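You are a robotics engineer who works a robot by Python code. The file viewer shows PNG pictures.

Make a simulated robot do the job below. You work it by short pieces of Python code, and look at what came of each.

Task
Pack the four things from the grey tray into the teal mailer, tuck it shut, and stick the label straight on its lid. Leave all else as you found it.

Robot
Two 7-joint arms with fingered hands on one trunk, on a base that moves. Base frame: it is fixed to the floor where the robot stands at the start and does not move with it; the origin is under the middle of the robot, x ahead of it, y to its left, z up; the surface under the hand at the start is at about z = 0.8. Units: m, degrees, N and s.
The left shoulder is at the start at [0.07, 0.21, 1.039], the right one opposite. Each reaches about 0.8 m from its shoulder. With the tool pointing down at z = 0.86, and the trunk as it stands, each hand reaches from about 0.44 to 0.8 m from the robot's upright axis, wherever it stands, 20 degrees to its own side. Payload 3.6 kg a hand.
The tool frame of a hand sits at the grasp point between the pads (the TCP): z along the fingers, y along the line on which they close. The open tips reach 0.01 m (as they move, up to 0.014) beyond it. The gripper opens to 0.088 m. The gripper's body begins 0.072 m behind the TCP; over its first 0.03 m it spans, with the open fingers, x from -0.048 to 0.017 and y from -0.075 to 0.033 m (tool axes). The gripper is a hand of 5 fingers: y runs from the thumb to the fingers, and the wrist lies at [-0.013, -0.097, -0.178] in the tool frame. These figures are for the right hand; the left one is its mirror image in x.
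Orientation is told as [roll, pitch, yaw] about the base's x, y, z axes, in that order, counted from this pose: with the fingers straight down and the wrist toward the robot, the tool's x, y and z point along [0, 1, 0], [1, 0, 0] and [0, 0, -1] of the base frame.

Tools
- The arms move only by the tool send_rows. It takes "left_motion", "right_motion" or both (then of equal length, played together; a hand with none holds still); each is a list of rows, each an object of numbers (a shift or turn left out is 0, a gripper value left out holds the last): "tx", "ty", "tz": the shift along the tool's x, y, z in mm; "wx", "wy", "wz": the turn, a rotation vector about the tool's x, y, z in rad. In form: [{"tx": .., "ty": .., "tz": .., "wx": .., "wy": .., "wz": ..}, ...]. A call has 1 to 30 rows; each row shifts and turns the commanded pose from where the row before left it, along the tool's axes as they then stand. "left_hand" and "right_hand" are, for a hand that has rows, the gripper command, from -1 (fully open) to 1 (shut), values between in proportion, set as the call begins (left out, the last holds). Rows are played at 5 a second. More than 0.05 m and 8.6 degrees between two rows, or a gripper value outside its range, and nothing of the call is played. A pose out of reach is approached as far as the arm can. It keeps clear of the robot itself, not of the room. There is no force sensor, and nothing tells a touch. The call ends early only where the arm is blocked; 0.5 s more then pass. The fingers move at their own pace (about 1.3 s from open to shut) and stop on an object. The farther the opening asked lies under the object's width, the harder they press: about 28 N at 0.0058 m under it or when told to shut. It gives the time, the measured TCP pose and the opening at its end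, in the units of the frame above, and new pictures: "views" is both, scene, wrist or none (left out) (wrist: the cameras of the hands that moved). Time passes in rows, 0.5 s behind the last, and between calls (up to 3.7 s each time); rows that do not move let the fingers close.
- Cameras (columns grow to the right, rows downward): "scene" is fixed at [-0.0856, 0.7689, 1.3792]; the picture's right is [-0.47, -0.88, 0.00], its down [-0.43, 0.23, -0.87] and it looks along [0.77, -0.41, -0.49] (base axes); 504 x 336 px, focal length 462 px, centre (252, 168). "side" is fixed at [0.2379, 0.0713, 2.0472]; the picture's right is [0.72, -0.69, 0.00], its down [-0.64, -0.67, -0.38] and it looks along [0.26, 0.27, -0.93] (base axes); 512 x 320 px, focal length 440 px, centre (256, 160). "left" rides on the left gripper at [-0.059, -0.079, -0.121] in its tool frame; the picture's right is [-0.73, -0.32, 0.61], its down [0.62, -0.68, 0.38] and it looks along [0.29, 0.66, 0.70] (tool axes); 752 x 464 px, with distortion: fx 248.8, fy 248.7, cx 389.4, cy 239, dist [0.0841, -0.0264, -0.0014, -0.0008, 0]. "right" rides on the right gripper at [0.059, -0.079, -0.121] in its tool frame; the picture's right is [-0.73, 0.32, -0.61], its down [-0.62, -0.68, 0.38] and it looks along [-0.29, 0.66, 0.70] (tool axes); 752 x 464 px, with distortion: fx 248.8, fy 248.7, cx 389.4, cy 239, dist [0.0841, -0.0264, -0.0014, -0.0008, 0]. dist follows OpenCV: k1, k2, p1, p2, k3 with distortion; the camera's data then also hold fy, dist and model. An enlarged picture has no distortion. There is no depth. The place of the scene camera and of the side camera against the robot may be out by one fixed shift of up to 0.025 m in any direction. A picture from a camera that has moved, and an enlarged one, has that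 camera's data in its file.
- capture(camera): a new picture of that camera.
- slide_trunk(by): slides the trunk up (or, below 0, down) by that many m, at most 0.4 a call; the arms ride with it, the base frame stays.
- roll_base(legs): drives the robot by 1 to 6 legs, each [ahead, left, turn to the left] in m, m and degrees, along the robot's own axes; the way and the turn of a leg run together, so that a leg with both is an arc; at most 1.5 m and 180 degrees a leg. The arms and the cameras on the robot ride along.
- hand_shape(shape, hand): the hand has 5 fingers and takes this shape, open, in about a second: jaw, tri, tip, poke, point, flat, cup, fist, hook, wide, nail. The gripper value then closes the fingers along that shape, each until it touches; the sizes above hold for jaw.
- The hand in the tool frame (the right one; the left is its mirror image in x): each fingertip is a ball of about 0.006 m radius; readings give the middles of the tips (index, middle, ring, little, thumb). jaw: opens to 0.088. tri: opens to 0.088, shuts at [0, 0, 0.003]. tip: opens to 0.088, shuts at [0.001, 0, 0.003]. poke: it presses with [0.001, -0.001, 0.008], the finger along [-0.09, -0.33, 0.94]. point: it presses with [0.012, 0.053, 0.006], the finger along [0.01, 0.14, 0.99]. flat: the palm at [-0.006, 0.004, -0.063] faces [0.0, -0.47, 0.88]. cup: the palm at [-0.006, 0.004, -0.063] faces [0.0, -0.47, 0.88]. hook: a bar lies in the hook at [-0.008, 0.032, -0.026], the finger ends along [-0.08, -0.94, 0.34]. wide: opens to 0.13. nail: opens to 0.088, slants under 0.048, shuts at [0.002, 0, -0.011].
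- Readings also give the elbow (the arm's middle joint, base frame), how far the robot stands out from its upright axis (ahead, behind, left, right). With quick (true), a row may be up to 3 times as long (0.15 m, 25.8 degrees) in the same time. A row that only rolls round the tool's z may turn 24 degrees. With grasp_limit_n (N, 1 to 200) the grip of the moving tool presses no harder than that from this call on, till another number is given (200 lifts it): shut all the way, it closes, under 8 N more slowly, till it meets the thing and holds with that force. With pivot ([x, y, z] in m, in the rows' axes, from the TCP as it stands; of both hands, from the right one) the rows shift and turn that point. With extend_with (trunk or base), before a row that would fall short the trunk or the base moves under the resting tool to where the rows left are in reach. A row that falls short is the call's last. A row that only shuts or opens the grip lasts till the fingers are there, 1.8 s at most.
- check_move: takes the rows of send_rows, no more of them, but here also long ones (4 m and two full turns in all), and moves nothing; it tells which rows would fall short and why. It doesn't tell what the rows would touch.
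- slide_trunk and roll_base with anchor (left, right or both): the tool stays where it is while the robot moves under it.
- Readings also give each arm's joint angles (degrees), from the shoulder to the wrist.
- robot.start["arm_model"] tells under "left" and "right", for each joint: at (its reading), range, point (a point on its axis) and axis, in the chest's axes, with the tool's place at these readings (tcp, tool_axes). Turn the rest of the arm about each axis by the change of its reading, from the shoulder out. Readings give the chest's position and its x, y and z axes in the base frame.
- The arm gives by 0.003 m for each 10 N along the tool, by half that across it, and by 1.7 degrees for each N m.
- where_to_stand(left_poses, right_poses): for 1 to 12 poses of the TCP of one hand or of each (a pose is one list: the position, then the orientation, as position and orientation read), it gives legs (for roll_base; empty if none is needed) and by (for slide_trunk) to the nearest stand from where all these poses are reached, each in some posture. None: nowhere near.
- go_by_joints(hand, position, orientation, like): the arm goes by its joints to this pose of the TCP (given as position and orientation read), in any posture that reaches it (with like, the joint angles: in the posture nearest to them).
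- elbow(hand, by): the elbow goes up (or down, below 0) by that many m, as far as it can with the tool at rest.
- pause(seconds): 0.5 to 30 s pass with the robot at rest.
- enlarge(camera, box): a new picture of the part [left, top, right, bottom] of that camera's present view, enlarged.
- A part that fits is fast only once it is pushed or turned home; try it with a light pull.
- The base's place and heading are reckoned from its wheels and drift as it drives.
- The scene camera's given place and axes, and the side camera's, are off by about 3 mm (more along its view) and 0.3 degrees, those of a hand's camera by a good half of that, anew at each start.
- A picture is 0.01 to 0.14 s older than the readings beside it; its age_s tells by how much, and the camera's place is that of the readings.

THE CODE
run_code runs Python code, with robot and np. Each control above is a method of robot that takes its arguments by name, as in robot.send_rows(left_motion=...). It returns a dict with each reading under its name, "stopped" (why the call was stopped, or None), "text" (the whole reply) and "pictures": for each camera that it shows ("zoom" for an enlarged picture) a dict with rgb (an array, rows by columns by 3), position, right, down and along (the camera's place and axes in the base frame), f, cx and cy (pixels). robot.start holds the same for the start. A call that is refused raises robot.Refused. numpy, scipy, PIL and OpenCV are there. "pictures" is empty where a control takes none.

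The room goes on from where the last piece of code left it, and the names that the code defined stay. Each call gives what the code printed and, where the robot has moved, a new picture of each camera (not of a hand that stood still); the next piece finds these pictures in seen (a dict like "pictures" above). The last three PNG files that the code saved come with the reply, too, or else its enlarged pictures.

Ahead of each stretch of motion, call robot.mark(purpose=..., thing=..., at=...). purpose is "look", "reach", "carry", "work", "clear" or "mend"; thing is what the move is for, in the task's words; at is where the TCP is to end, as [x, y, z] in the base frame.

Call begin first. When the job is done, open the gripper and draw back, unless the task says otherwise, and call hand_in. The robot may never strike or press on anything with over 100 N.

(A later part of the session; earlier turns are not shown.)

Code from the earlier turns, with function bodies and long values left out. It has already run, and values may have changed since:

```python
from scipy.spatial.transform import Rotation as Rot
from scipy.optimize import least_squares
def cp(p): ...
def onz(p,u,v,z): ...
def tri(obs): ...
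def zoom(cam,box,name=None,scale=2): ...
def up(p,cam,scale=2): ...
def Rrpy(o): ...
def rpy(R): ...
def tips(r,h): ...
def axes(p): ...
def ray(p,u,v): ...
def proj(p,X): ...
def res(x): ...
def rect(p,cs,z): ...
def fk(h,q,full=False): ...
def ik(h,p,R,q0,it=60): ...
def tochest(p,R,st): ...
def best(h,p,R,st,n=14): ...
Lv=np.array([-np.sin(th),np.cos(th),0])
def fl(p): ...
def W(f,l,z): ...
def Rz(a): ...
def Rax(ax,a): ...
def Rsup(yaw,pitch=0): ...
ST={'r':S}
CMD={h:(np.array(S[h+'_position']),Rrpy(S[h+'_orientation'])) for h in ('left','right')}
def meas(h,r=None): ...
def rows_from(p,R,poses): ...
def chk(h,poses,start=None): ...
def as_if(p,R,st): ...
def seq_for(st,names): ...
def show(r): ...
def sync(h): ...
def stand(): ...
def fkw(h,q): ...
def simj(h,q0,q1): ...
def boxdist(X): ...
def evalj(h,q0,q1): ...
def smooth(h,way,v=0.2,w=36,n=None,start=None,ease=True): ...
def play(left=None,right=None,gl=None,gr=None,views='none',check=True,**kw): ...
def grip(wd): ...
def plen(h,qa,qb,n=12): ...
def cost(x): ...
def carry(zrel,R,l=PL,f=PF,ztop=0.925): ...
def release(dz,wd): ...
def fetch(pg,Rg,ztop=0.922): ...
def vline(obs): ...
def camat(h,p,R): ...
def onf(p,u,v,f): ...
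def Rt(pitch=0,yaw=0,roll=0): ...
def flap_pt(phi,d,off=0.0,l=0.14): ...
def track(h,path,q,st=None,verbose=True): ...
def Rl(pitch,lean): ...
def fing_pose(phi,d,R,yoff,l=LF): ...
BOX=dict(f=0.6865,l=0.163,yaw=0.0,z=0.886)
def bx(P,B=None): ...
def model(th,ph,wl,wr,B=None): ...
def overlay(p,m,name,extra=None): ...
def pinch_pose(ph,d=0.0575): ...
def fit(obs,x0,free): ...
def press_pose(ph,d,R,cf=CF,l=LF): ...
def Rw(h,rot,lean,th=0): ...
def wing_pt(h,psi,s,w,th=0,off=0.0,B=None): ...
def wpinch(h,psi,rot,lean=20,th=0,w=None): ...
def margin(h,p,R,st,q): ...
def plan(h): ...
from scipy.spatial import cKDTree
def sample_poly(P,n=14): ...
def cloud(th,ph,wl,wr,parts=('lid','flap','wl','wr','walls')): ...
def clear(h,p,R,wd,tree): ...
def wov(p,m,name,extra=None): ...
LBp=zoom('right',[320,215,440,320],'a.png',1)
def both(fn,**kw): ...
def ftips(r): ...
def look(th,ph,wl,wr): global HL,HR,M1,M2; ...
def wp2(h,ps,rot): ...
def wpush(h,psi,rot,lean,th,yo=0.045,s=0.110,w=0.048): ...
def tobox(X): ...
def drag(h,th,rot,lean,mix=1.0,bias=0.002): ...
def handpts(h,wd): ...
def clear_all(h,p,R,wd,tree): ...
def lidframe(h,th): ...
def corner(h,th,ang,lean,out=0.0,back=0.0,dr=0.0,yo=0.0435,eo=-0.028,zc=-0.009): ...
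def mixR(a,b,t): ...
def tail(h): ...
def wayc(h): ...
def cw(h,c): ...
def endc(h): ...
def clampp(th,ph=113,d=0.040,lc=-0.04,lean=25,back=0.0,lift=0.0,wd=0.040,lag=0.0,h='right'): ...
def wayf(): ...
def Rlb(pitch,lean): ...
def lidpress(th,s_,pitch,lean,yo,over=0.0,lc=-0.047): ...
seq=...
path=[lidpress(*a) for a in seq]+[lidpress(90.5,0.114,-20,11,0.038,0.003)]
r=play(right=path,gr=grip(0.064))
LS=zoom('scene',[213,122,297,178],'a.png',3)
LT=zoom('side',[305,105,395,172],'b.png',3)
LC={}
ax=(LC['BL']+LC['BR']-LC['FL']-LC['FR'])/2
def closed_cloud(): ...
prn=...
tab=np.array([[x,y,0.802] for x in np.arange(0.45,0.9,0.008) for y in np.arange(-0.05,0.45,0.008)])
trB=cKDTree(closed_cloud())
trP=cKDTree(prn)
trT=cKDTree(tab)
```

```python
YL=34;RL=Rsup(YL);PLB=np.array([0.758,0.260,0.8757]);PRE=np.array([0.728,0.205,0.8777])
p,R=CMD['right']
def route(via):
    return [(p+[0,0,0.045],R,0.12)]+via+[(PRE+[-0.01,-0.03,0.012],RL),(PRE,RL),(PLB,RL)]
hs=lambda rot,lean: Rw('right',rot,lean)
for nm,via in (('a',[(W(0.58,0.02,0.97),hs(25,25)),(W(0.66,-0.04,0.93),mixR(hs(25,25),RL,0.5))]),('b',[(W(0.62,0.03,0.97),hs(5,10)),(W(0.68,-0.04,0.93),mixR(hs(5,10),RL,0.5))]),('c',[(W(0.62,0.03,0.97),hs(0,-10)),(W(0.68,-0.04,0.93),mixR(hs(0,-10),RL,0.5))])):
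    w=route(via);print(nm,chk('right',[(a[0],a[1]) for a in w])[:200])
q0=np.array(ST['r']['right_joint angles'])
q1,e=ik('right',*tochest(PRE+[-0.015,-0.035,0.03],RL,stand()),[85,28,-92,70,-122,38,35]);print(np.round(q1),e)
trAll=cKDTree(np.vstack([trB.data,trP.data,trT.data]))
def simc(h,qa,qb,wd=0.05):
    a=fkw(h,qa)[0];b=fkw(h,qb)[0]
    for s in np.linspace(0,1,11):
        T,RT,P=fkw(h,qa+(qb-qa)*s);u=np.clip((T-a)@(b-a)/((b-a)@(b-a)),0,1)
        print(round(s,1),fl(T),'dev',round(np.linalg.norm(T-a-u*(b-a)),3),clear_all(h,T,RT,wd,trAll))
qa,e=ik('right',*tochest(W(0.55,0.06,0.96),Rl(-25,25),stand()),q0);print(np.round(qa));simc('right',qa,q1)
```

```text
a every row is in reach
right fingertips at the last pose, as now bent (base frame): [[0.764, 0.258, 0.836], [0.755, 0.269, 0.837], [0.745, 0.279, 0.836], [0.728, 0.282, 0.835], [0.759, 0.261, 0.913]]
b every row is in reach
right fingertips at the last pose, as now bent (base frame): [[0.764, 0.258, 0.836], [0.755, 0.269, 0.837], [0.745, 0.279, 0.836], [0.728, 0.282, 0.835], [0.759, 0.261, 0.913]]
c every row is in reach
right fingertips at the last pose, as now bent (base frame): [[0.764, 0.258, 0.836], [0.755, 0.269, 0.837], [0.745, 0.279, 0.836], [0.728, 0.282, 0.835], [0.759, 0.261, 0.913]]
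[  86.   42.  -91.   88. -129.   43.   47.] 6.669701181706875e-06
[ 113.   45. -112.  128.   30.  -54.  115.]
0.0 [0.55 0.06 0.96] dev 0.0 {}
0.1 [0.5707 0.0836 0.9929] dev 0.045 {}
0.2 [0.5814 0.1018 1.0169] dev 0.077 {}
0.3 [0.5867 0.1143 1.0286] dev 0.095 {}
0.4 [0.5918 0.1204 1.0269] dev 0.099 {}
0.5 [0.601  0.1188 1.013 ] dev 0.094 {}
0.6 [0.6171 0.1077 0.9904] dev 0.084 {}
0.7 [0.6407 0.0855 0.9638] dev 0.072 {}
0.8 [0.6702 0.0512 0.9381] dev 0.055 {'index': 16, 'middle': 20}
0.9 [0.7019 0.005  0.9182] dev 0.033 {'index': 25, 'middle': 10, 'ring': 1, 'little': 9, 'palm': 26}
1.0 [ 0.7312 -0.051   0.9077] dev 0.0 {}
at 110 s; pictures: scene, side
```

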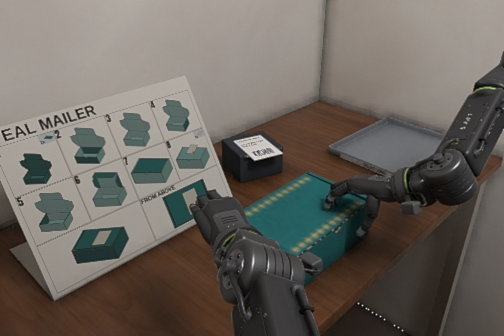

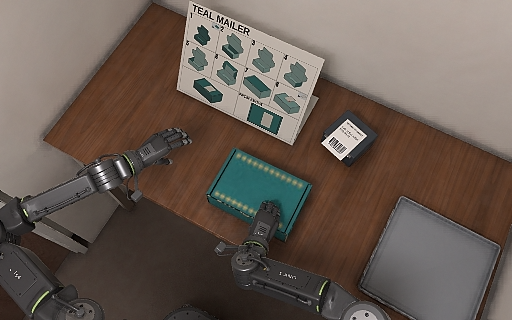

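```python
def lab_pose(edge_mid,yawL,tilt):
    """TCP pose that puts the middle of the label's front edge at edge_mid, with its long axis at yawL and the far end tilted down"""
    M=Rz(yawL)@Rax([0,1,0],tilt)@Rz(0.78)
    return np.array(edge_mid)+M@(PLB-E0),M@RL
E0=(LC['FL']+LC['FR'])/2
later=[lab_pose(E0+[0.012,0,0.055],-0.78,25),lab_pose(W(0.62,0.1,0.97),12,22),lab_pose(W(0.535,0.16,0.925),18.5,18),lab_pose(W(0.49,0.16,0.925),18.5,18)]
viaA=[(W(0.585,0.03,0.965),hs(25,25)),(W(0.66,-0.05,0.94),mixR(hs(25,25),RL,0.5))]
w=route(viaA);print(chk('right',[(a[0],a[1]) for a in w]+later)[:200])
full=smooth('right',w[:-2])
for a in full: print(fl(a[0]),clear_all('right',*a,0.05,trAll))
robot.mark(purpose='clear',thing='lid of the mailer',at=[float(x) for x in viaA[0][0]])
r=play(right=smooth('right',w[:2]))
M1=zoom('scene',[160,120,380,300],None,2);overlay(M1,model(90,92,90,90),'a.png')
HL=zoom('left',[450,80,752,400],'b.png',2)
```

```text
right hand would fall short: row 8, 9, 10 (row 8: the arm would meet the robot's body; short by 0.155 m and 10.0 degrees; another posture of the arm reaches the last pose; with extend_with the robot l
[0.5188 0.1187 0.8919] {'index': 8, 'middle': 5, 'ring': 6, 'little': 15, 'thumb': 14}
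[0.5188 0.1187 0.9175] {'thumb': 20}
[0.5192 0.1181 0.9301] {'thumb': 30}
[0.5224 0.1135 0.9383] {}
[0.5284 0.1051 0.9455] {}
[0.5366 0.0937 0.9516] {}
[0.5463 0.0804 0.9565] {}
[0.5568 0.0661 0.9604] {}
[0.5676 0.0519 0.9631] {}
[0.5778 0.0387 0.9646] {}
[0.5871 0.0275 0.965 ] {}
[0.5961 0.016  0.964 ] {}
[0.6054 0.0036 0.962 ] {}
[ 0.6148 -0.009   0.959 ] {}
[ 0.6245 -0.0211  0.9554] {}
[ 0.6343 -0.0321  0.9513] {}
[ 0.6443 -0.0411  0.9469] {}
[ 0.6544 -0.0477  0.9424] {}
[ 0.6645 -0.0514  0.938 ] {}
[ 0.6745 -0.0541  0.9331] {}
[ 0.6844 -0.0561  0.9276] {}
[ 0.6943 -0.0572  0.9215] {}
[ 0.7042 -0.0573  0.9149] {}
[ 0.714  -0.0562  0.9078] {}
[ 0.7239 -0.0537  0.9003] {}
[ 0.7336 -0.0497  0.8928] {}
[ 0.7375 -0.0477  0.8897] {}
t 112.7 stopped None base [-0.0134, 0.1119, 17.8] chest z 1.0389
left [0.4172, 0.534, 0.9651] [0.5578 0.3848 0.9651] [0.3, -38.1, -8.1] w 0.0765 q [56.4, 83.8, -53.1, 121.4, 59.6, -22.4, 30.0] elb [0.143  0.6262 1.0205]
right [0.5449, 0.2039, 0.9628] [0.5809 0.0316 0.9628] [64.9, 0.2, -7.4] w 0.0639 q [95.9, 55.8, -99.2, 123.2, 23.7, -43.3, 150.6] elb [ 0.2841 -0.334   1.0549]
right err [-4.06    1.6223 -2.2   ] 0.3
at 113 s; pictures: scene, right, side, a.png, b.png
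```

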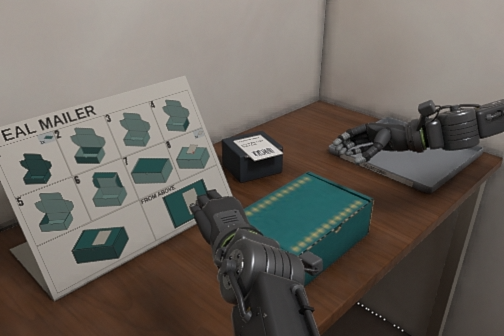

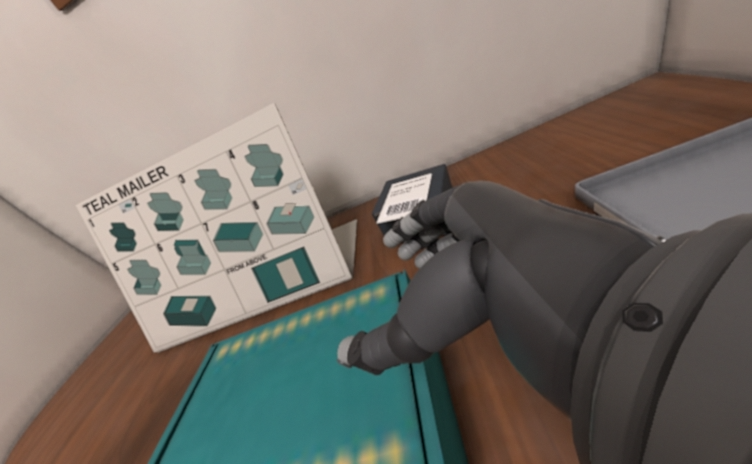

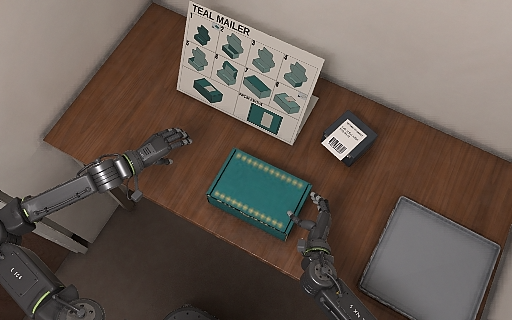

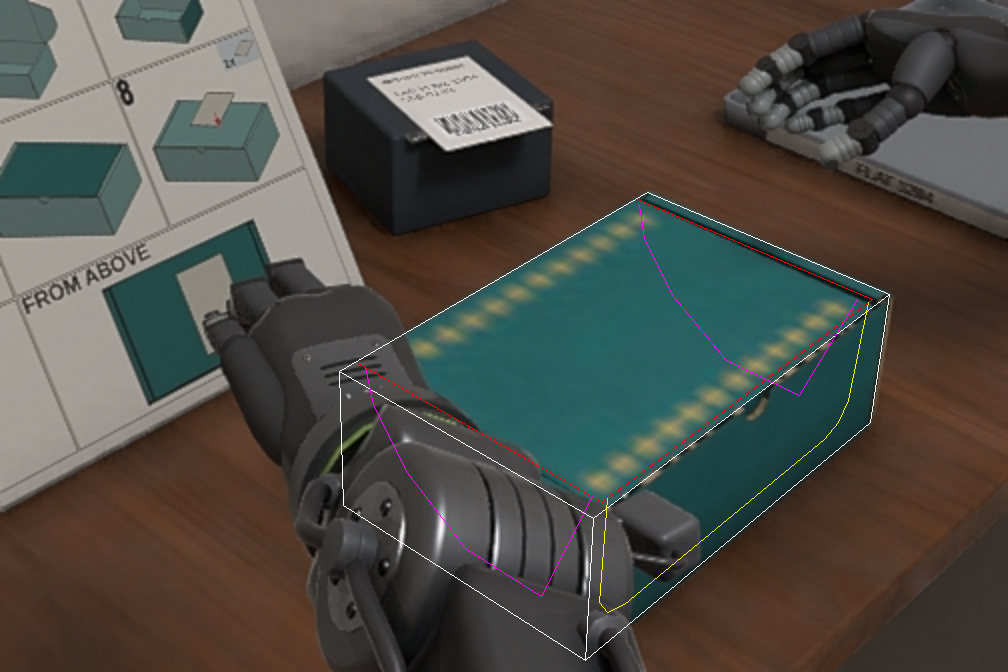

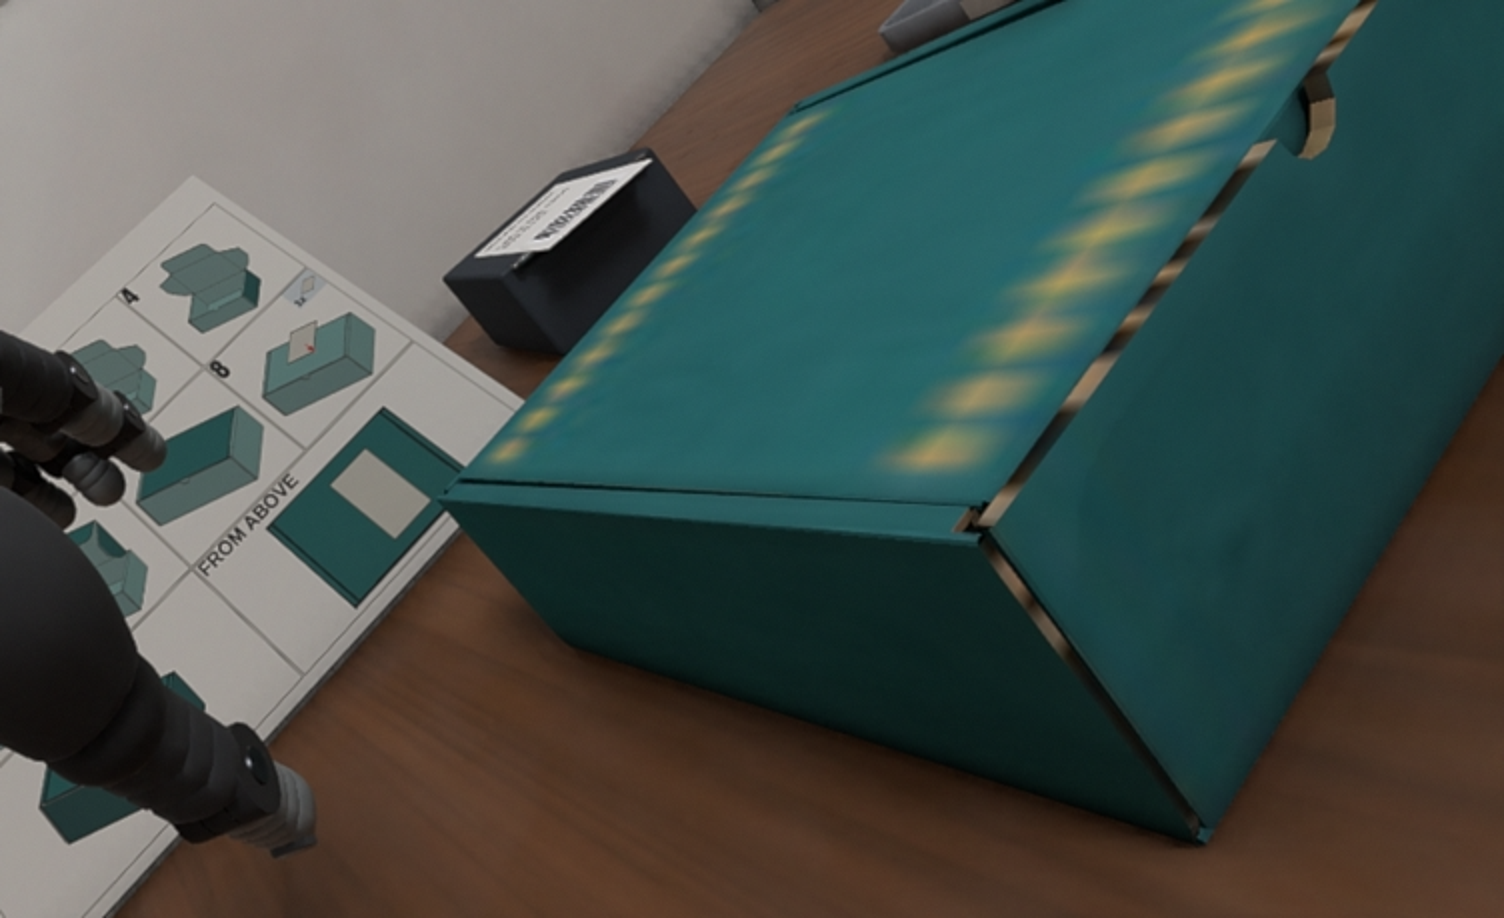

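```python
q0=np.array(ST['r']['right_joint angles'])
for tgt in (PRE+[-0.01,-0.03,0.025],PRE+[0.0,-0.03,0.04],PRE+[-0.005,-0.015,0.015]):
    q1,e=ik('right',*tochest(tgt,RL,stand()),[88,36,-96,80,-122,38,42]);print(tgt,np.round(q1),e);simc('right',q0,q1,0.064)
for (p,R),o in zip([(PLB,RL)]+later,track('right',[(PLB,RL)]+later,q1)): print(fl(p),*o)
```

```text
[0.718  0.175  0.9027] [  89.   40.  -95.   87. -128.   41.   49.] 3.511034455707959e-05
0.0 [0.583  0.0286 0.9624] dev 0.0 {}
0.1 [0.5947 0.045  0.9854] dev 0.031 {}
0.2 [0.5999 0.0597 0.9971] dev 0.049 {}
0.3 [0.6031 0.0709 0.9968] dev 0.058 {}
0.4 [0.6083 0.0768 0.9861] dev 0.059 {}
0.5 [0.6182 0.0757 0.9679] dev 0.058 {}
0.6 [0.6341 0.0664 0.9463] dev 0.057 {}
0.7 [0.6558 0.0486 0.9255] dev 0.053 {'index': 18}
0.8 [0.6819 0.0226 0.9093] dev 0.043 {'index': -7, 'middle': -3, 'ring': 10, 'little': 21, 'palm': 19}
0.9 [ 0.7101 -0.0102  0.901 ] dev 0.026 {'middle': 20, 'ring': 10, 'little': 1, 'palm': 25}
1.0 [ 0.7375 -0.0477  0.9027] dev 0.0 {}
[0.728  0.175  0.9177] [  90.   39.  -95.   84. -124.   41.   45.] 3.4036502375688274e-05
0.0 [0.583  0.0286 0.9624] dev 0.0 {}
0.1 [0.5963 0.0443 0.9863] dev 0.032 {}
0.2 [0.6032 0.0583 0.9993] dev 0.051 {}
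0.3 [0.6084 0.0688 1.0008] dev 0.061 {}
0.4 [0.6154 0.0742 0.9923] dev 0.063 {}
0.5 [0.6269 0.0728 0.9766] dev 0.062 {}
0.6 [0.6439 0.0635 0.9575] dev 0.058 {}
0.7 [0.6662 0.0459 0.9387] dev 0.052 {}
0.8 [0.6923 0.0203 0.924 ] dev 0.042 {'index': 4, 'middle': 10, 'ring': 24}
0.9 [ 0.7202 -0.0125  0.9163] dev 0.025 {'middle': 25, 'ring': 13, 'little': 12}
1.0 [ 0.747  -0.0507  0.9177] dev 0.0 {}
[0.723  0.19   0.8927] [  88.   37.  -96.   83. -128.   40.   49.] 1.1074429521764016e-05
0.0 [0.583  0.0286 0.9624] dev 0.0 {}
0.1 [0.5963 0.0457 0.9845] dev 0.031 {}
0.2 [0.603  0.0612 0.9952] dev 0.05 {}
0.3 [0.6076 0.0735 0.994 ] dev 0.06 {}
0.4 [0.6141 0.0805 0.9824] dev 0.064 {}
0.5 [0.625  0.0806 0.9633] dev 0.064 {}
0.6 [0.6418 0.0727 0.9408] dev 0.063 {}
0.7 [0.6641 0.0562 0.9189] dev 0.057 {'index': 11, 'middle': 24}
0.8 [0.6906 0.0318 0.9017] dev 0.046 {'index': -7, 'middle': -7, 'ring': 2, 'little': 14, 'palm': 7}
0.9 [0.7191 0.0008 0.8922] dev 0.028 {'index': 28, 'middle': 12, 'ring': 1, 'little': -5, 'palm': 12}
1.0 [ 0.7467 -0.0349  0.8927] dev 0.0 {}
[0.8011 0.0214 0.8757] [  86.   20.  -96.   60. -122.   36.   42.] 0.0 42
[0.8116 0.0181 0.9263] [ 93.  -0. -84.  11. -81.  62.  -1.] 0.0037 9
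[0.6289 0.0914 0.9662] [103.  32. -94.  95. -92.  58.  44.] 0.0002 23
[0.5451 0.1525 0.9219] [ 103.   29. -100.  113. -109.   52.   63.] 0.0 29
[0.5001 0.1525 0.9219] [ 106.   30. -101.  123. -113.   54.   73.] 0.0 21
at 113 s; pictures: none, as the robot has not moved
```

```python
tgt=W(0.735,-0.085,0.94)
q1,e=ik('right',*tochest(tgt,RL,stand()),[90,42,-96,85,-124,40,45]);print(tgt,np.round(q1),e);simc('right',q0,q1,0.064)
robot.mark(purpose='reach',thing='label on the printer',at=[float(x) for x in PLB])
r=robot.go_by_joints(hand='right',position=[float(x) for x in tgt],orientation=[float(x) for x in rpy(RL)],like=[float(x) for x in q1]);show(r)
CMD['right']=(tgt,RL)
later=[lab_pose(E0+[0.006,0,0.04],-0.78,10),lab_pose(W(0.70,0.06,0.96),6,16),lab_pose(W(0.535,0.16,0.925),18.5,18),lab_pose(W(0.49,0.16,0.925),18.5,18)]
pa=smooth('right',[(PRE+[-0.003,-0.01,0.006],RL,0.12),(PRE+[0.012,0.025,-0.0015],RL,0.08)])
for a in pa: print(a[0],clear_all('right',*a,0.04,trAll))
print(chk('right',pa+[(PLB,RL)]+later))
```

```text
[0.7268 0.1387 0.94  ] [  94.   45.  -95.   88. -119.   42.   41.] 3.077077911887338e-05
0.0 [0.583  0.0286 0.9624] dev 0.0 {}
0.1 [0.5952 0.0412 0.9878] dev 0.031 {}
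0.2 [0.6015 0.0516 1.0026] dev 0.05 {}
0.3 [0.6062 0.0585 1.0066] dev 0.058 {}
0.4 [0.6128 0.0604 1.001 ] dev 0.058 {}
0.5 [0.6237 0.0556 0.9886] dev 0.054 {}
0.6 [0.6397 0.0432 0.9727] dev 0.048 {}
0.7 [0.6605 0.0226 0.9569] dev 0.042 {}
0.8 [ 0.6848 -0.0062  0.9444] dev 0.034 {'index': 28}
0.9 [ 0.7105 -0.0425  0.9381] dev 0.021 {}
1.0 [ 0.735 -0.085  0.94 ] dev 0.0 {}
solution.py:74: UserWarning: Gimbal lock detected. Setting third angle to zero since it is not possible to uniquely determine all angles.
t 115.6 stopped None base [-0.0134, 0.1119, 17.8] chest z 1.039
left [0.4171, 0.5341, 0.9649] [0.5577 0.3849 0.9649] [0.3, -38.1, -8.0] w 0.0765 q [59.2, 84.0, -56.2, 121.5, 59.2, -22.0, 30.6] elb [0.1437 0.6261 1.0239]
right [0.7262, 0.1395, 0.9394] [ 0.7347 -0.084   0.9394] [17.2, 89.8, -128.6] w 0.0639 q [91.4, 45.7, -92.4, 87.6, -119.1, 42.6, 38.9] elb [ 0.3221 -0.2969  1.0427]
[0.7262 0.1458 0.9305] {}
[0.7254 0.1629 0.9092] {}
[0.725  0.1799 0.8925] {}
[0.725  0.1959 0.8834] {}
[0.7288 0.211  0.8789] {'middle': 27}
[0.7365 0.2248 0.8765] {'middle': 25, 'ring': 29, 'little': 28, 'palm': 24}
[0.74   0.23   0.8762] {'index': 29, 'middle': 25, 'ring': 29, 'little': 29, 'palm': 21}
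every row is in reach
right fingertips at the last pose, as now bent (base frame): [[0.427, 0.291, 0.884], [0.415, 0.299, 0.887], [0.403, 0.305, 0.89], [0.386, 0.303, 0.894], [0.444, 0.3, 0.958]]
at 116 s; pictures: scene, right, side
```

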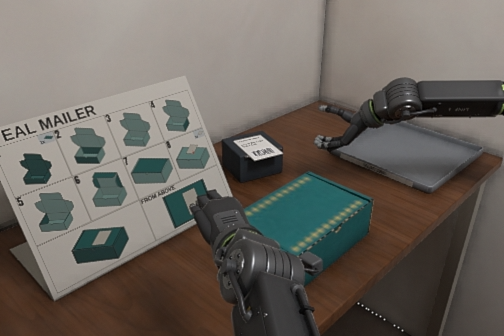

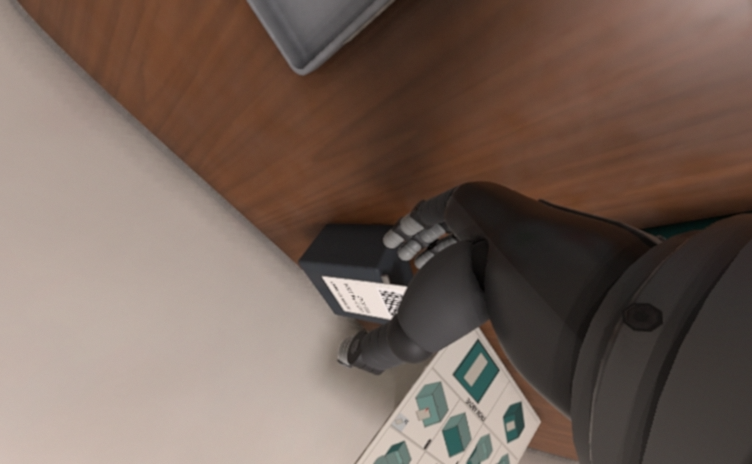

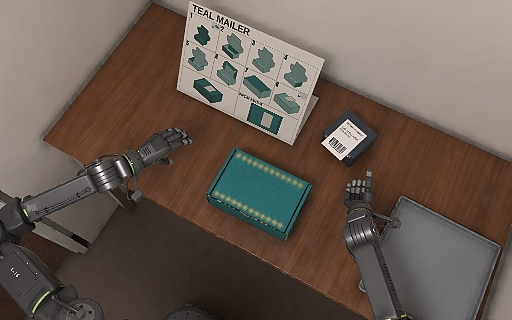

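```python
PLB=np.array([0.758,0.260,0.875])
pa=smooth('right',[(PRE+[-0.003,-0.01,0.006],RL,0.12),(PRE+[0.012,0.025,-0.002],RL,0.08),(PLB,RL,0.06)])
r=play(right=pa,gr=grip(0.03));print(tips(r,'right'),r['right_fingertips'])
LS=zoom('scene',[213,112,327,188],'a.png',2)
HR=zoom('right',[230,150,520,400],None,1);overlay(HR,{'lab':np.array([LC[k] for k in ('FL','FR','BR','BL','FL')])},'b.png',tips(r,'right'))
```

```text
t 118.2 stopped None base [-0.0134, 0.1119, 17.8] chest z 1.039
left [0.417, 0.5343, 0.965] [0.5577 0.3852 0.965 ] [0.3, -38.1, -8.0] w 0.0765 q [59.2, 84.1, -56.1, 121.5, 59.2, -22.1, 30.6] elb [0.1437 0.6261 1.0239]
right [0.7582, 0.26, 0.8766] [0.8013 0.0214 0.8766] [-28.2, 89.9, -174.1] w 0.031 q [83.7, 20.6, -91.5, 59.7, -123.9, 37.2, 39.5] elb [ 0.3864 -0.1778  1.0054]
right err [ 0.1908 -0.0598  1.6   ] 0.14
[[0.7638 0.2572 0.8553]
 [0.7552 0.2689 0.8557]
 [0.7457 0.2792 0.8551]
 [0.7301 0.2838 0.8539]
 [0.7599 0.2617 0.8982]] [[0.0055, 0.0213, 0.0031], [-0.009, 0.0209, 0.0025], [-0.0229, 0.0215, 0.0004], [-0.0354, 0.0227, -0.0099], [-0.0005, -0.0216, 0.0023]]
at 118 s; pictures: scene, right, side, a.png, b.png
```

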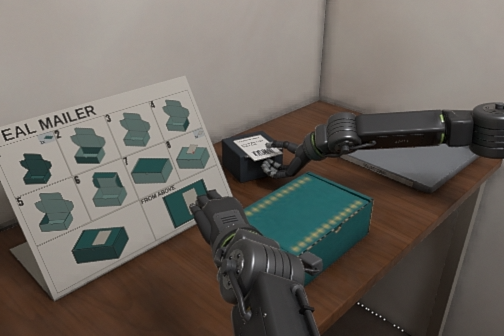

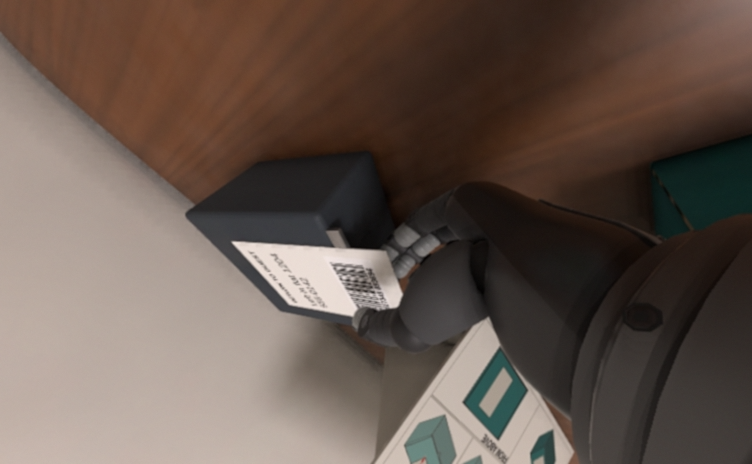

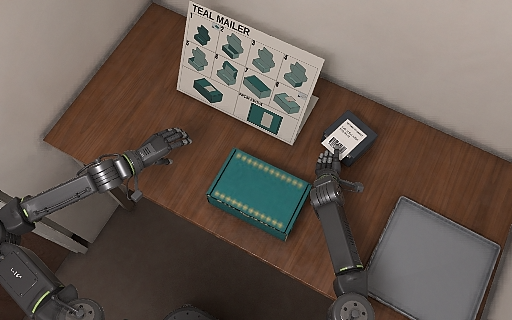

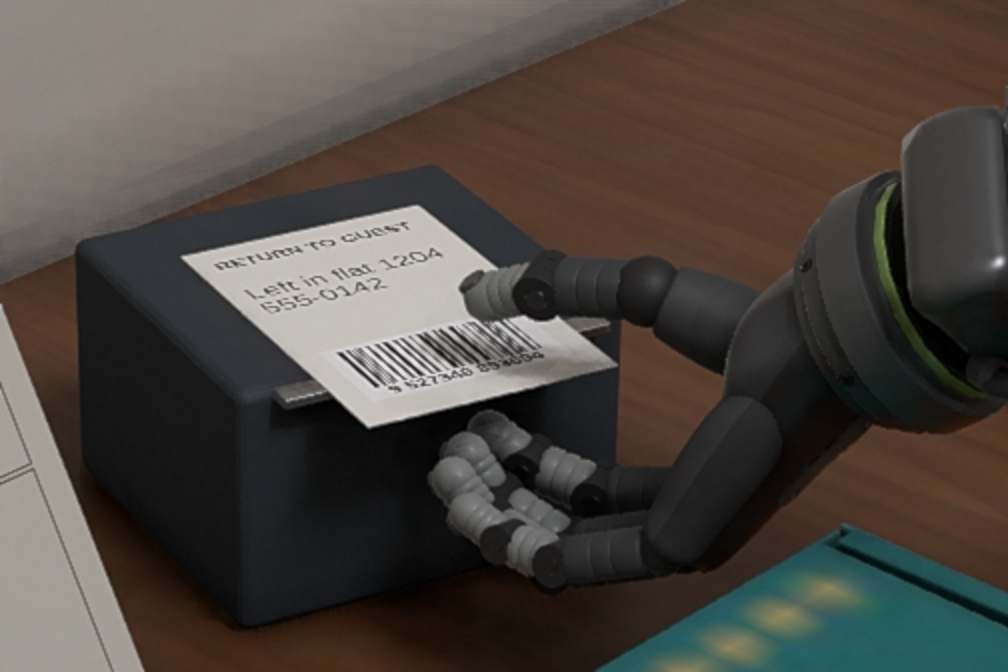

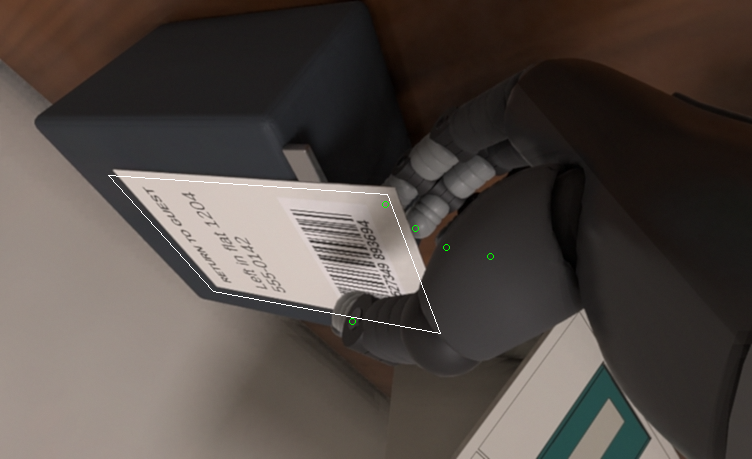

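```python
p=PLB+[0,0,-0.002]
r=play(right=[(p,RL),(p,RL),(p,RL),(p,RL)],gr=1,grasp_limit_n=8,check=False);print(tips(r,'right'),r['right_fingertips'])
PLB=p
LS=zoom('scene',[213,112,327,188],'a.png',2)
HR=zoom('right',[230,150,520,400],None,1);overlay(HR,{'lab':np.array([LC[k] for k in ('FL','FR','BR','BL','FL')])},'b.png',tips(r,'right'))
GR=meas('right')
```

```text
t 119.6 stopped None base [-0.0134, 0.1119, 17.8] chest z 1.0389
left [0.4171, 0.5343, 0.9649] [0.5578 0.3851 0.9649] [0.3, -38.1, -8.0] w 0.0765 q [59.2, 84.1, -56.1, 121.5, 59.2, -22.0, 30.6] elb [0.1437 0.6261 1.0239]
right [0.7582, 0.2608, 0.873] [0.8015 0.0221 0.873 ] [-26.7, 89.8, -172.5] w 0.0002 q [83.5, 20.5, -91.5, 59.5, -124.0, 37.0, 39.5] elb [ 0.3822 -0.1794  1.0038]
right err [0.4301 0.7036 0.    ] 0.28
[[0.7643 0.2593 0.8699]
 [0.7566 0.2697 0.8705]
 [0.7457 0.2799 0.8697]
 [0.7305 0.2843 0.868 ]
 [0.7607 0.2626 0.8806]] [[0.0047, 0.0031, 0.0042], [-0.0082, 0.0025, 0.0037], [-0.0228, 0.0033, 0.0004], [-0.035, 0.0051, -0.0097], [-0.0001, -0.0076, 0.003]]
at 120 s; pictures: scene, right, side, a.png, b.png
```

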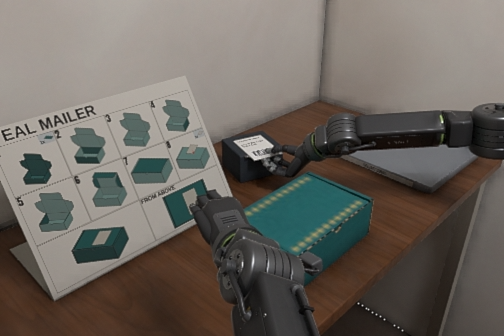

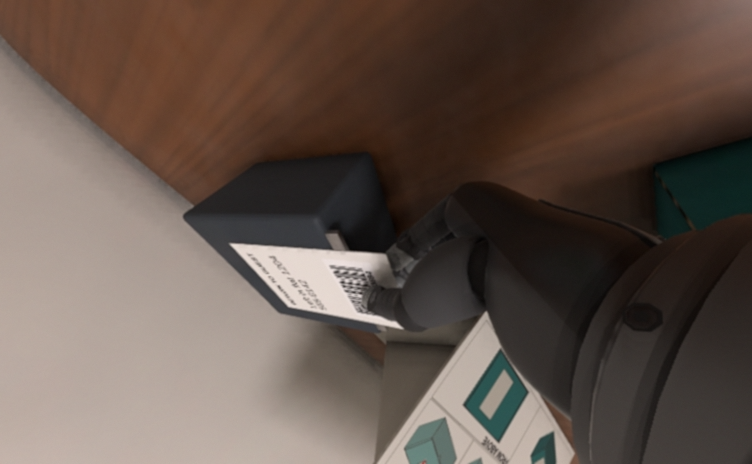

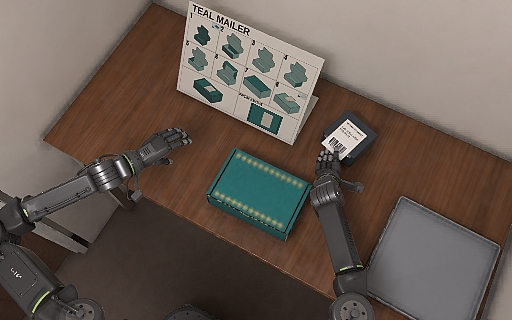

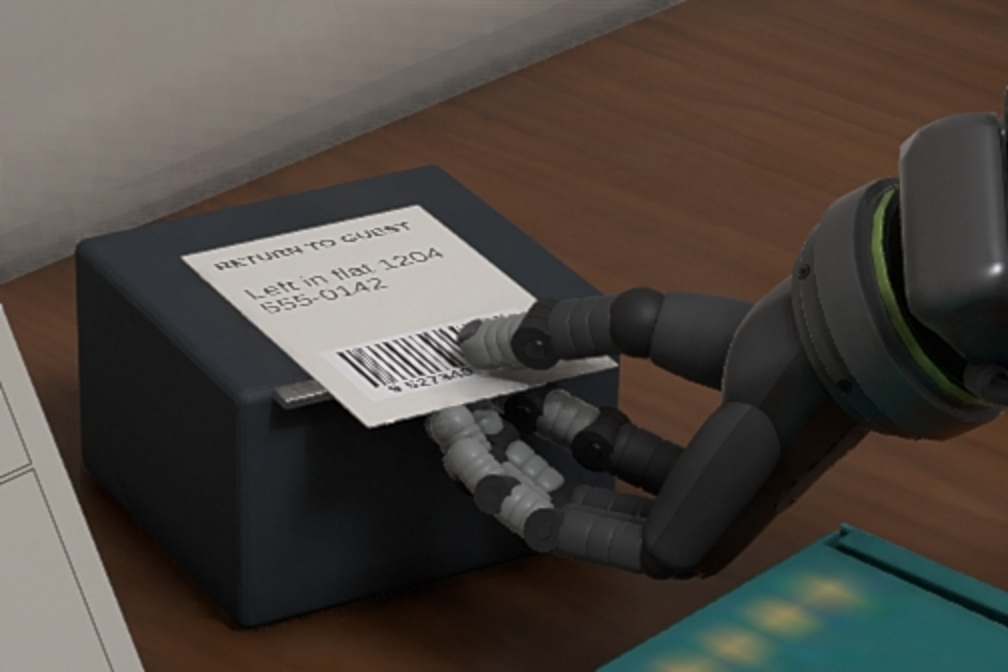

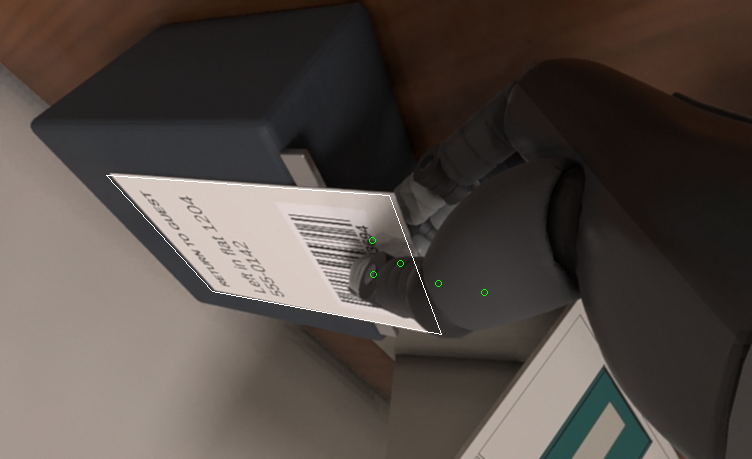

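```python
def peel(t,dz=0.0):
    a=np.radians(t);return lab_pose(E0+[0.114*(1-np.cos(a)),0,0.114*np.sin(a)+dz],-0.78,t)
robot.mark(purpose='work',thing='label',at=[float(x) for x in peel(10,0.012)[0]])
r=play(right=smooth('right',[peel(3,0.001),peel(7,0.002),peel(10,0.004),peel(10,0.012)],v=0.035));print(tips(r,'right'),r['right_fingertips'])
LS=zoom('scene',[213,105,327,181],'a.png',2)
HR=zoom('right',[200,150,520,400],'b.png',1)
```

```text
t 121.6 stopped None base [-0.0134, 0.1119, 17.8] chest z 1.039
left [0.4168, 0.5343, 0.965] [0.5575 0.3852 0.965 ] [0.3, -38.1, -8.0] w 0.0765 q [59.2, 84.1, -56.2, 121.5, 59.2, -22.0, 30.6] elb [0.1411 0.622  1.0235]
right [0.7584, 0.2612, 0.9036] [0.8018 0.0225 0.9036] [-34.4, 80.1, 179.7] w 0.0002 q [87.3, 18.1, -87.1, 53.1, -106.1, 46.5, 26.2] elb [ 0.3901 -0.1651  1.0252]
right err [-0.3292  1.3519  0.5724] 0.16
[[0.7641 0.2594 0.8983]
 [0.7557 0.2706 0.9015]
 [0.7454 0.2799 0.9055]
 [0.7315 0.2847 0.9081]
 [0.7618 0.2616 0.9078]] [[0.0052, 0.0042, 0.0044], [-0.0091, 0.0025, 0.0034], [-0.0229, 0.0004, -0.0004], [-0.0348, 0.0002, -0.0094], [0.0011, -0.0047, 0.0024]]
at 122 s; pictures: scene, right, side, a.png, b.png
```

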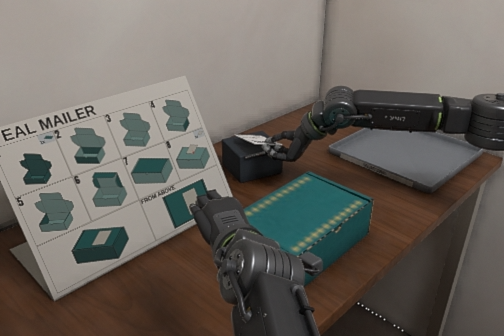

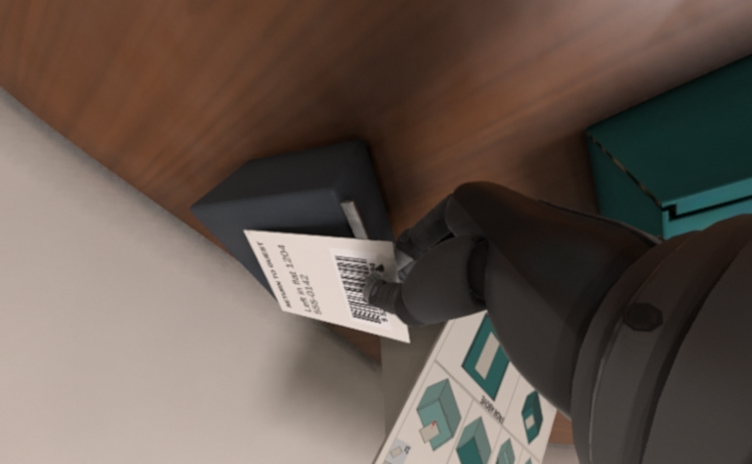

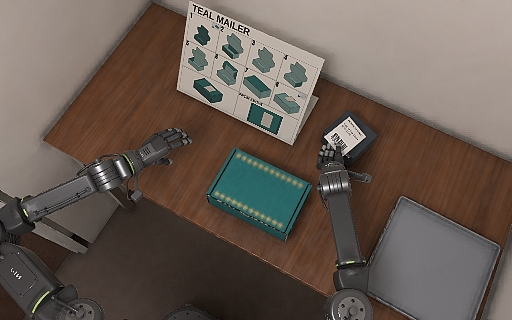

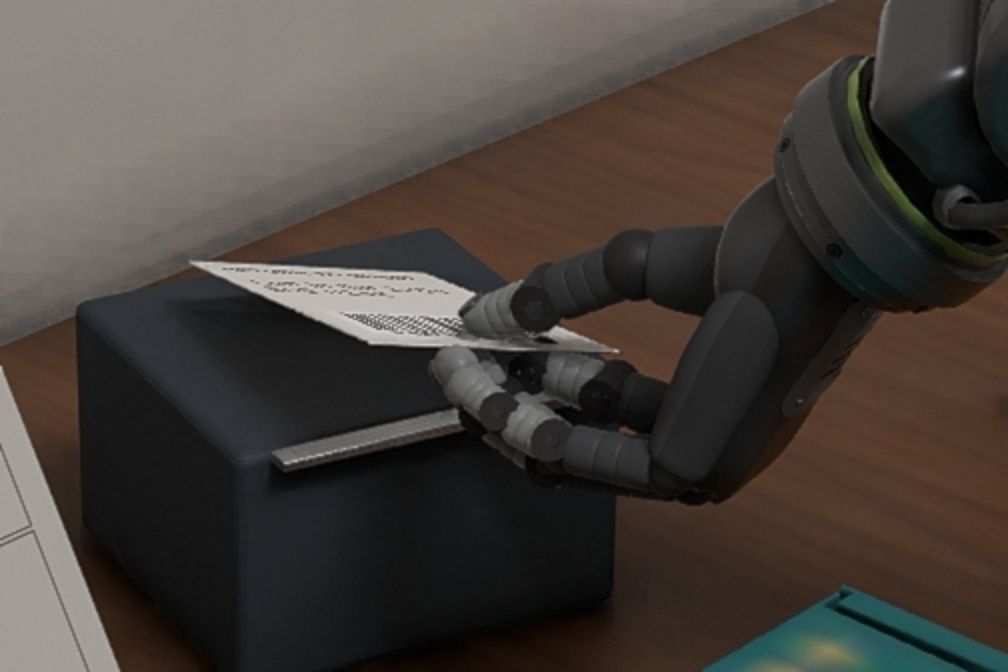

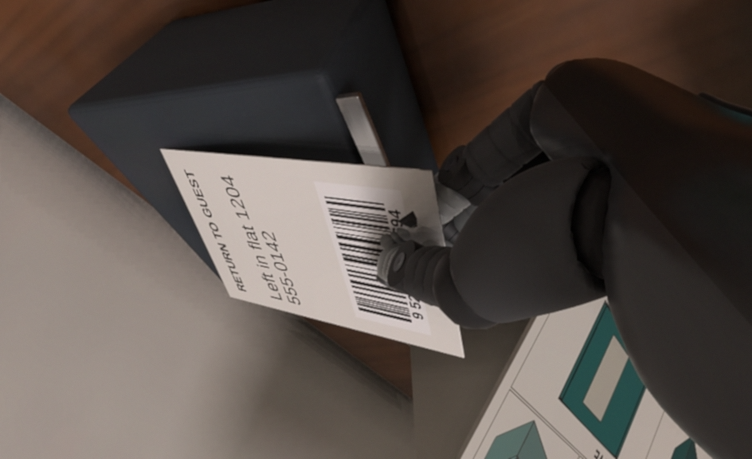

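```python
LM={'FL':[0,0.0381,0],'FR':[0,-0.0381,0],'BL':[0.1143,0.0381,0],'BR':[0.1143,-0.0381,0]}
def fitlab(obs,x0):
    def f(x):
        M=Rot.from_euler('ZYX',x[3:],degrees=True).as_matrix();out=[]
        for p,u,v,k in obs:
            o,d=ray(p,u,v);out+=list(np.cross(x[:3]+M@np.array(LM[k])-o,d)*1000)
        return out
    s=least_squares(f,x0,x_scale=[.001]*3+[1]*3);x=s.x;M=Rot.from_euler('ZYX',x[3:],degrees=True).as_matrix()
    print('edge',x[:3],fl(x[:3]),'yaw,pitch,roll',x[3:].round(1),'rms',np.sqrt(np.mean(s.fun**2)).round(2));return x[:3],M
e_,M_=fitlab([(LS,190,262,'BL'),(LS,428,272,'BR'),(LS,371,345,'FL'),(LS,621,352,'FR'),(HR,161,149,'BR'),(HR,433,170,'FR'),(HR,229,296,'BL'),(HR,464,357,'FL')],[0.75,0.268,0.905,0,10,10])
p,R=meas('right');LIH=(R.T@(e_-p),R.T@M_);print(LIH)
print('tips in label frame',(tips(ST['r'],'right')-e_)@M_)
e2,M2_=fitlab([(HR,161,149,'BR'),(HR,433,170,'FR'),(HR,229,296,'BL'),(HR,464,357,'FL')],[0.75,0.268,0.905,0,10,10])
def labtool(edge,yawL,tilt,roll=0):
    M=Rz(yawL)@Rax([0,1,0],tilt)@Rax([1,0,0],roll);R=M@LIH[1].T;return np.array(edge)-R@LIH[0],R
for tilt in (10,14,18):
    cen=bx([-0.078,0,0])[0];fw=Rz(17.4+BOX['yaw'])@np.array([1,0,0.]);a=np.radians(tilt)
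    edge=cen+0.057*fw-0.1143*np.cos(a)*fw+[0,0,0.1143*np.sin(a)]
    pp,RR=labtool(edge,17.4+BOX['yaw'],tilt)
    print(tilt,fl(pp),clear_all('right',pp,RR,0.0,trB),track('right',[labtool(W(0.68,0.08,0.95),10,tilt,5),(pp,RR)],ST['r']['right_joint angles'])[-1],chk('right',[labtool(W(0.68,0.08,0.95),10,tilt,5),(pp,RR)])[:100])
```

```text
edge [0.7462 0.2676 0.9075] [0.7921 0.0322 0.9075] yaw,pitch,roll [-1.5 11.6 13.4] rms 0.77
(array([-0.0124, -0.0018, -0.0069]), array([[ 0.5818, -0.7861,  0.2087],
       [ 0.0306, -0.2353, -0.9714],
       [ 0.8127,  0.5716, -0.1129]]))
tips in label frame [[ 0.0196 -0.0088 -0.0034]
 [ 0.0104  0.0023 -0.0046]
 [-0.0007  0.0115 -0.005 ]
 [-0.015   0.0157 -0.0063]
 [ 0.0153 -0.0046  0.0046]]
edge [0.745  0.2662 0.9073] [0.7905 0.0313 0.9073] yaw,pitch,roll [-1.3 11.7 14. ] rms 0.12
10 [0.5488 0.1519 0.9037] {'index': -7, 'middle': -7, 'ring': -6, 'little': 3, 'thumb': 15, 'palm': 19} (array([ 102.,   25., -102.,  114., -119.,   61.,   59.]), np.float64(0.0001), 20) every row is in reach
right fingertips at the last pose, as now bent (base frame): [[0.484, 0.308, 0
14 [0.5503 0.1519 0.9106] {'index': 1, 'middle': -6, 'ring': -2, 'little': 12, 'thumb': 22, 'palm': 26} (array([ 104.,   25., -102.,  112., -112.,   60.,   55.]), np.float64(0.0001), 21) every row is in reach
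right fingertips at the last pose, as now bent (base frame): [[0.486, 0.309, 0
18 [0.5522 0.1519 0.9174] {'index': 10, 'middle': 2, 'ring': 7, 'little': 22, 'thumb': 28} (array([ 105.,   25., -101.,  109., -104.,   60.,   51.]), np.float64(0.0001), 21) every row is in reach
right fingertips at the last pose, as now bent (base frame): [[0.487, 0.309, 0
at 122 s; pictures: scene, side
```

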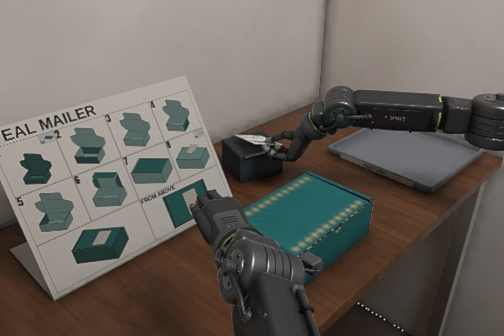

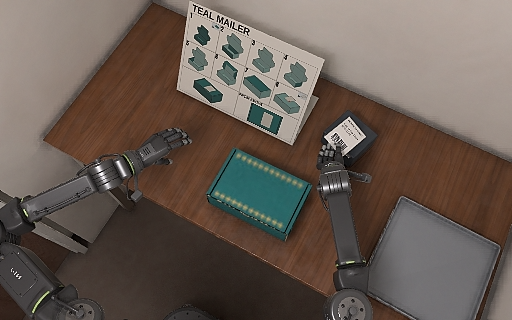

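```python
M2=zoom('side',[200,140,325,248],None,3);overlay(M2,{k:v for k,v in model(90,90,90,90).items() if k in('rim','lid')},'a.png')
HL=zoom('left',[450,80,752,400],None,2);overlay(HL,{k:v for k,v in model(90,90,90,90).items() if k in('rim','lid','base')},'b.png')
```

```text
at 122 s; pictures: a.png, b.png
```

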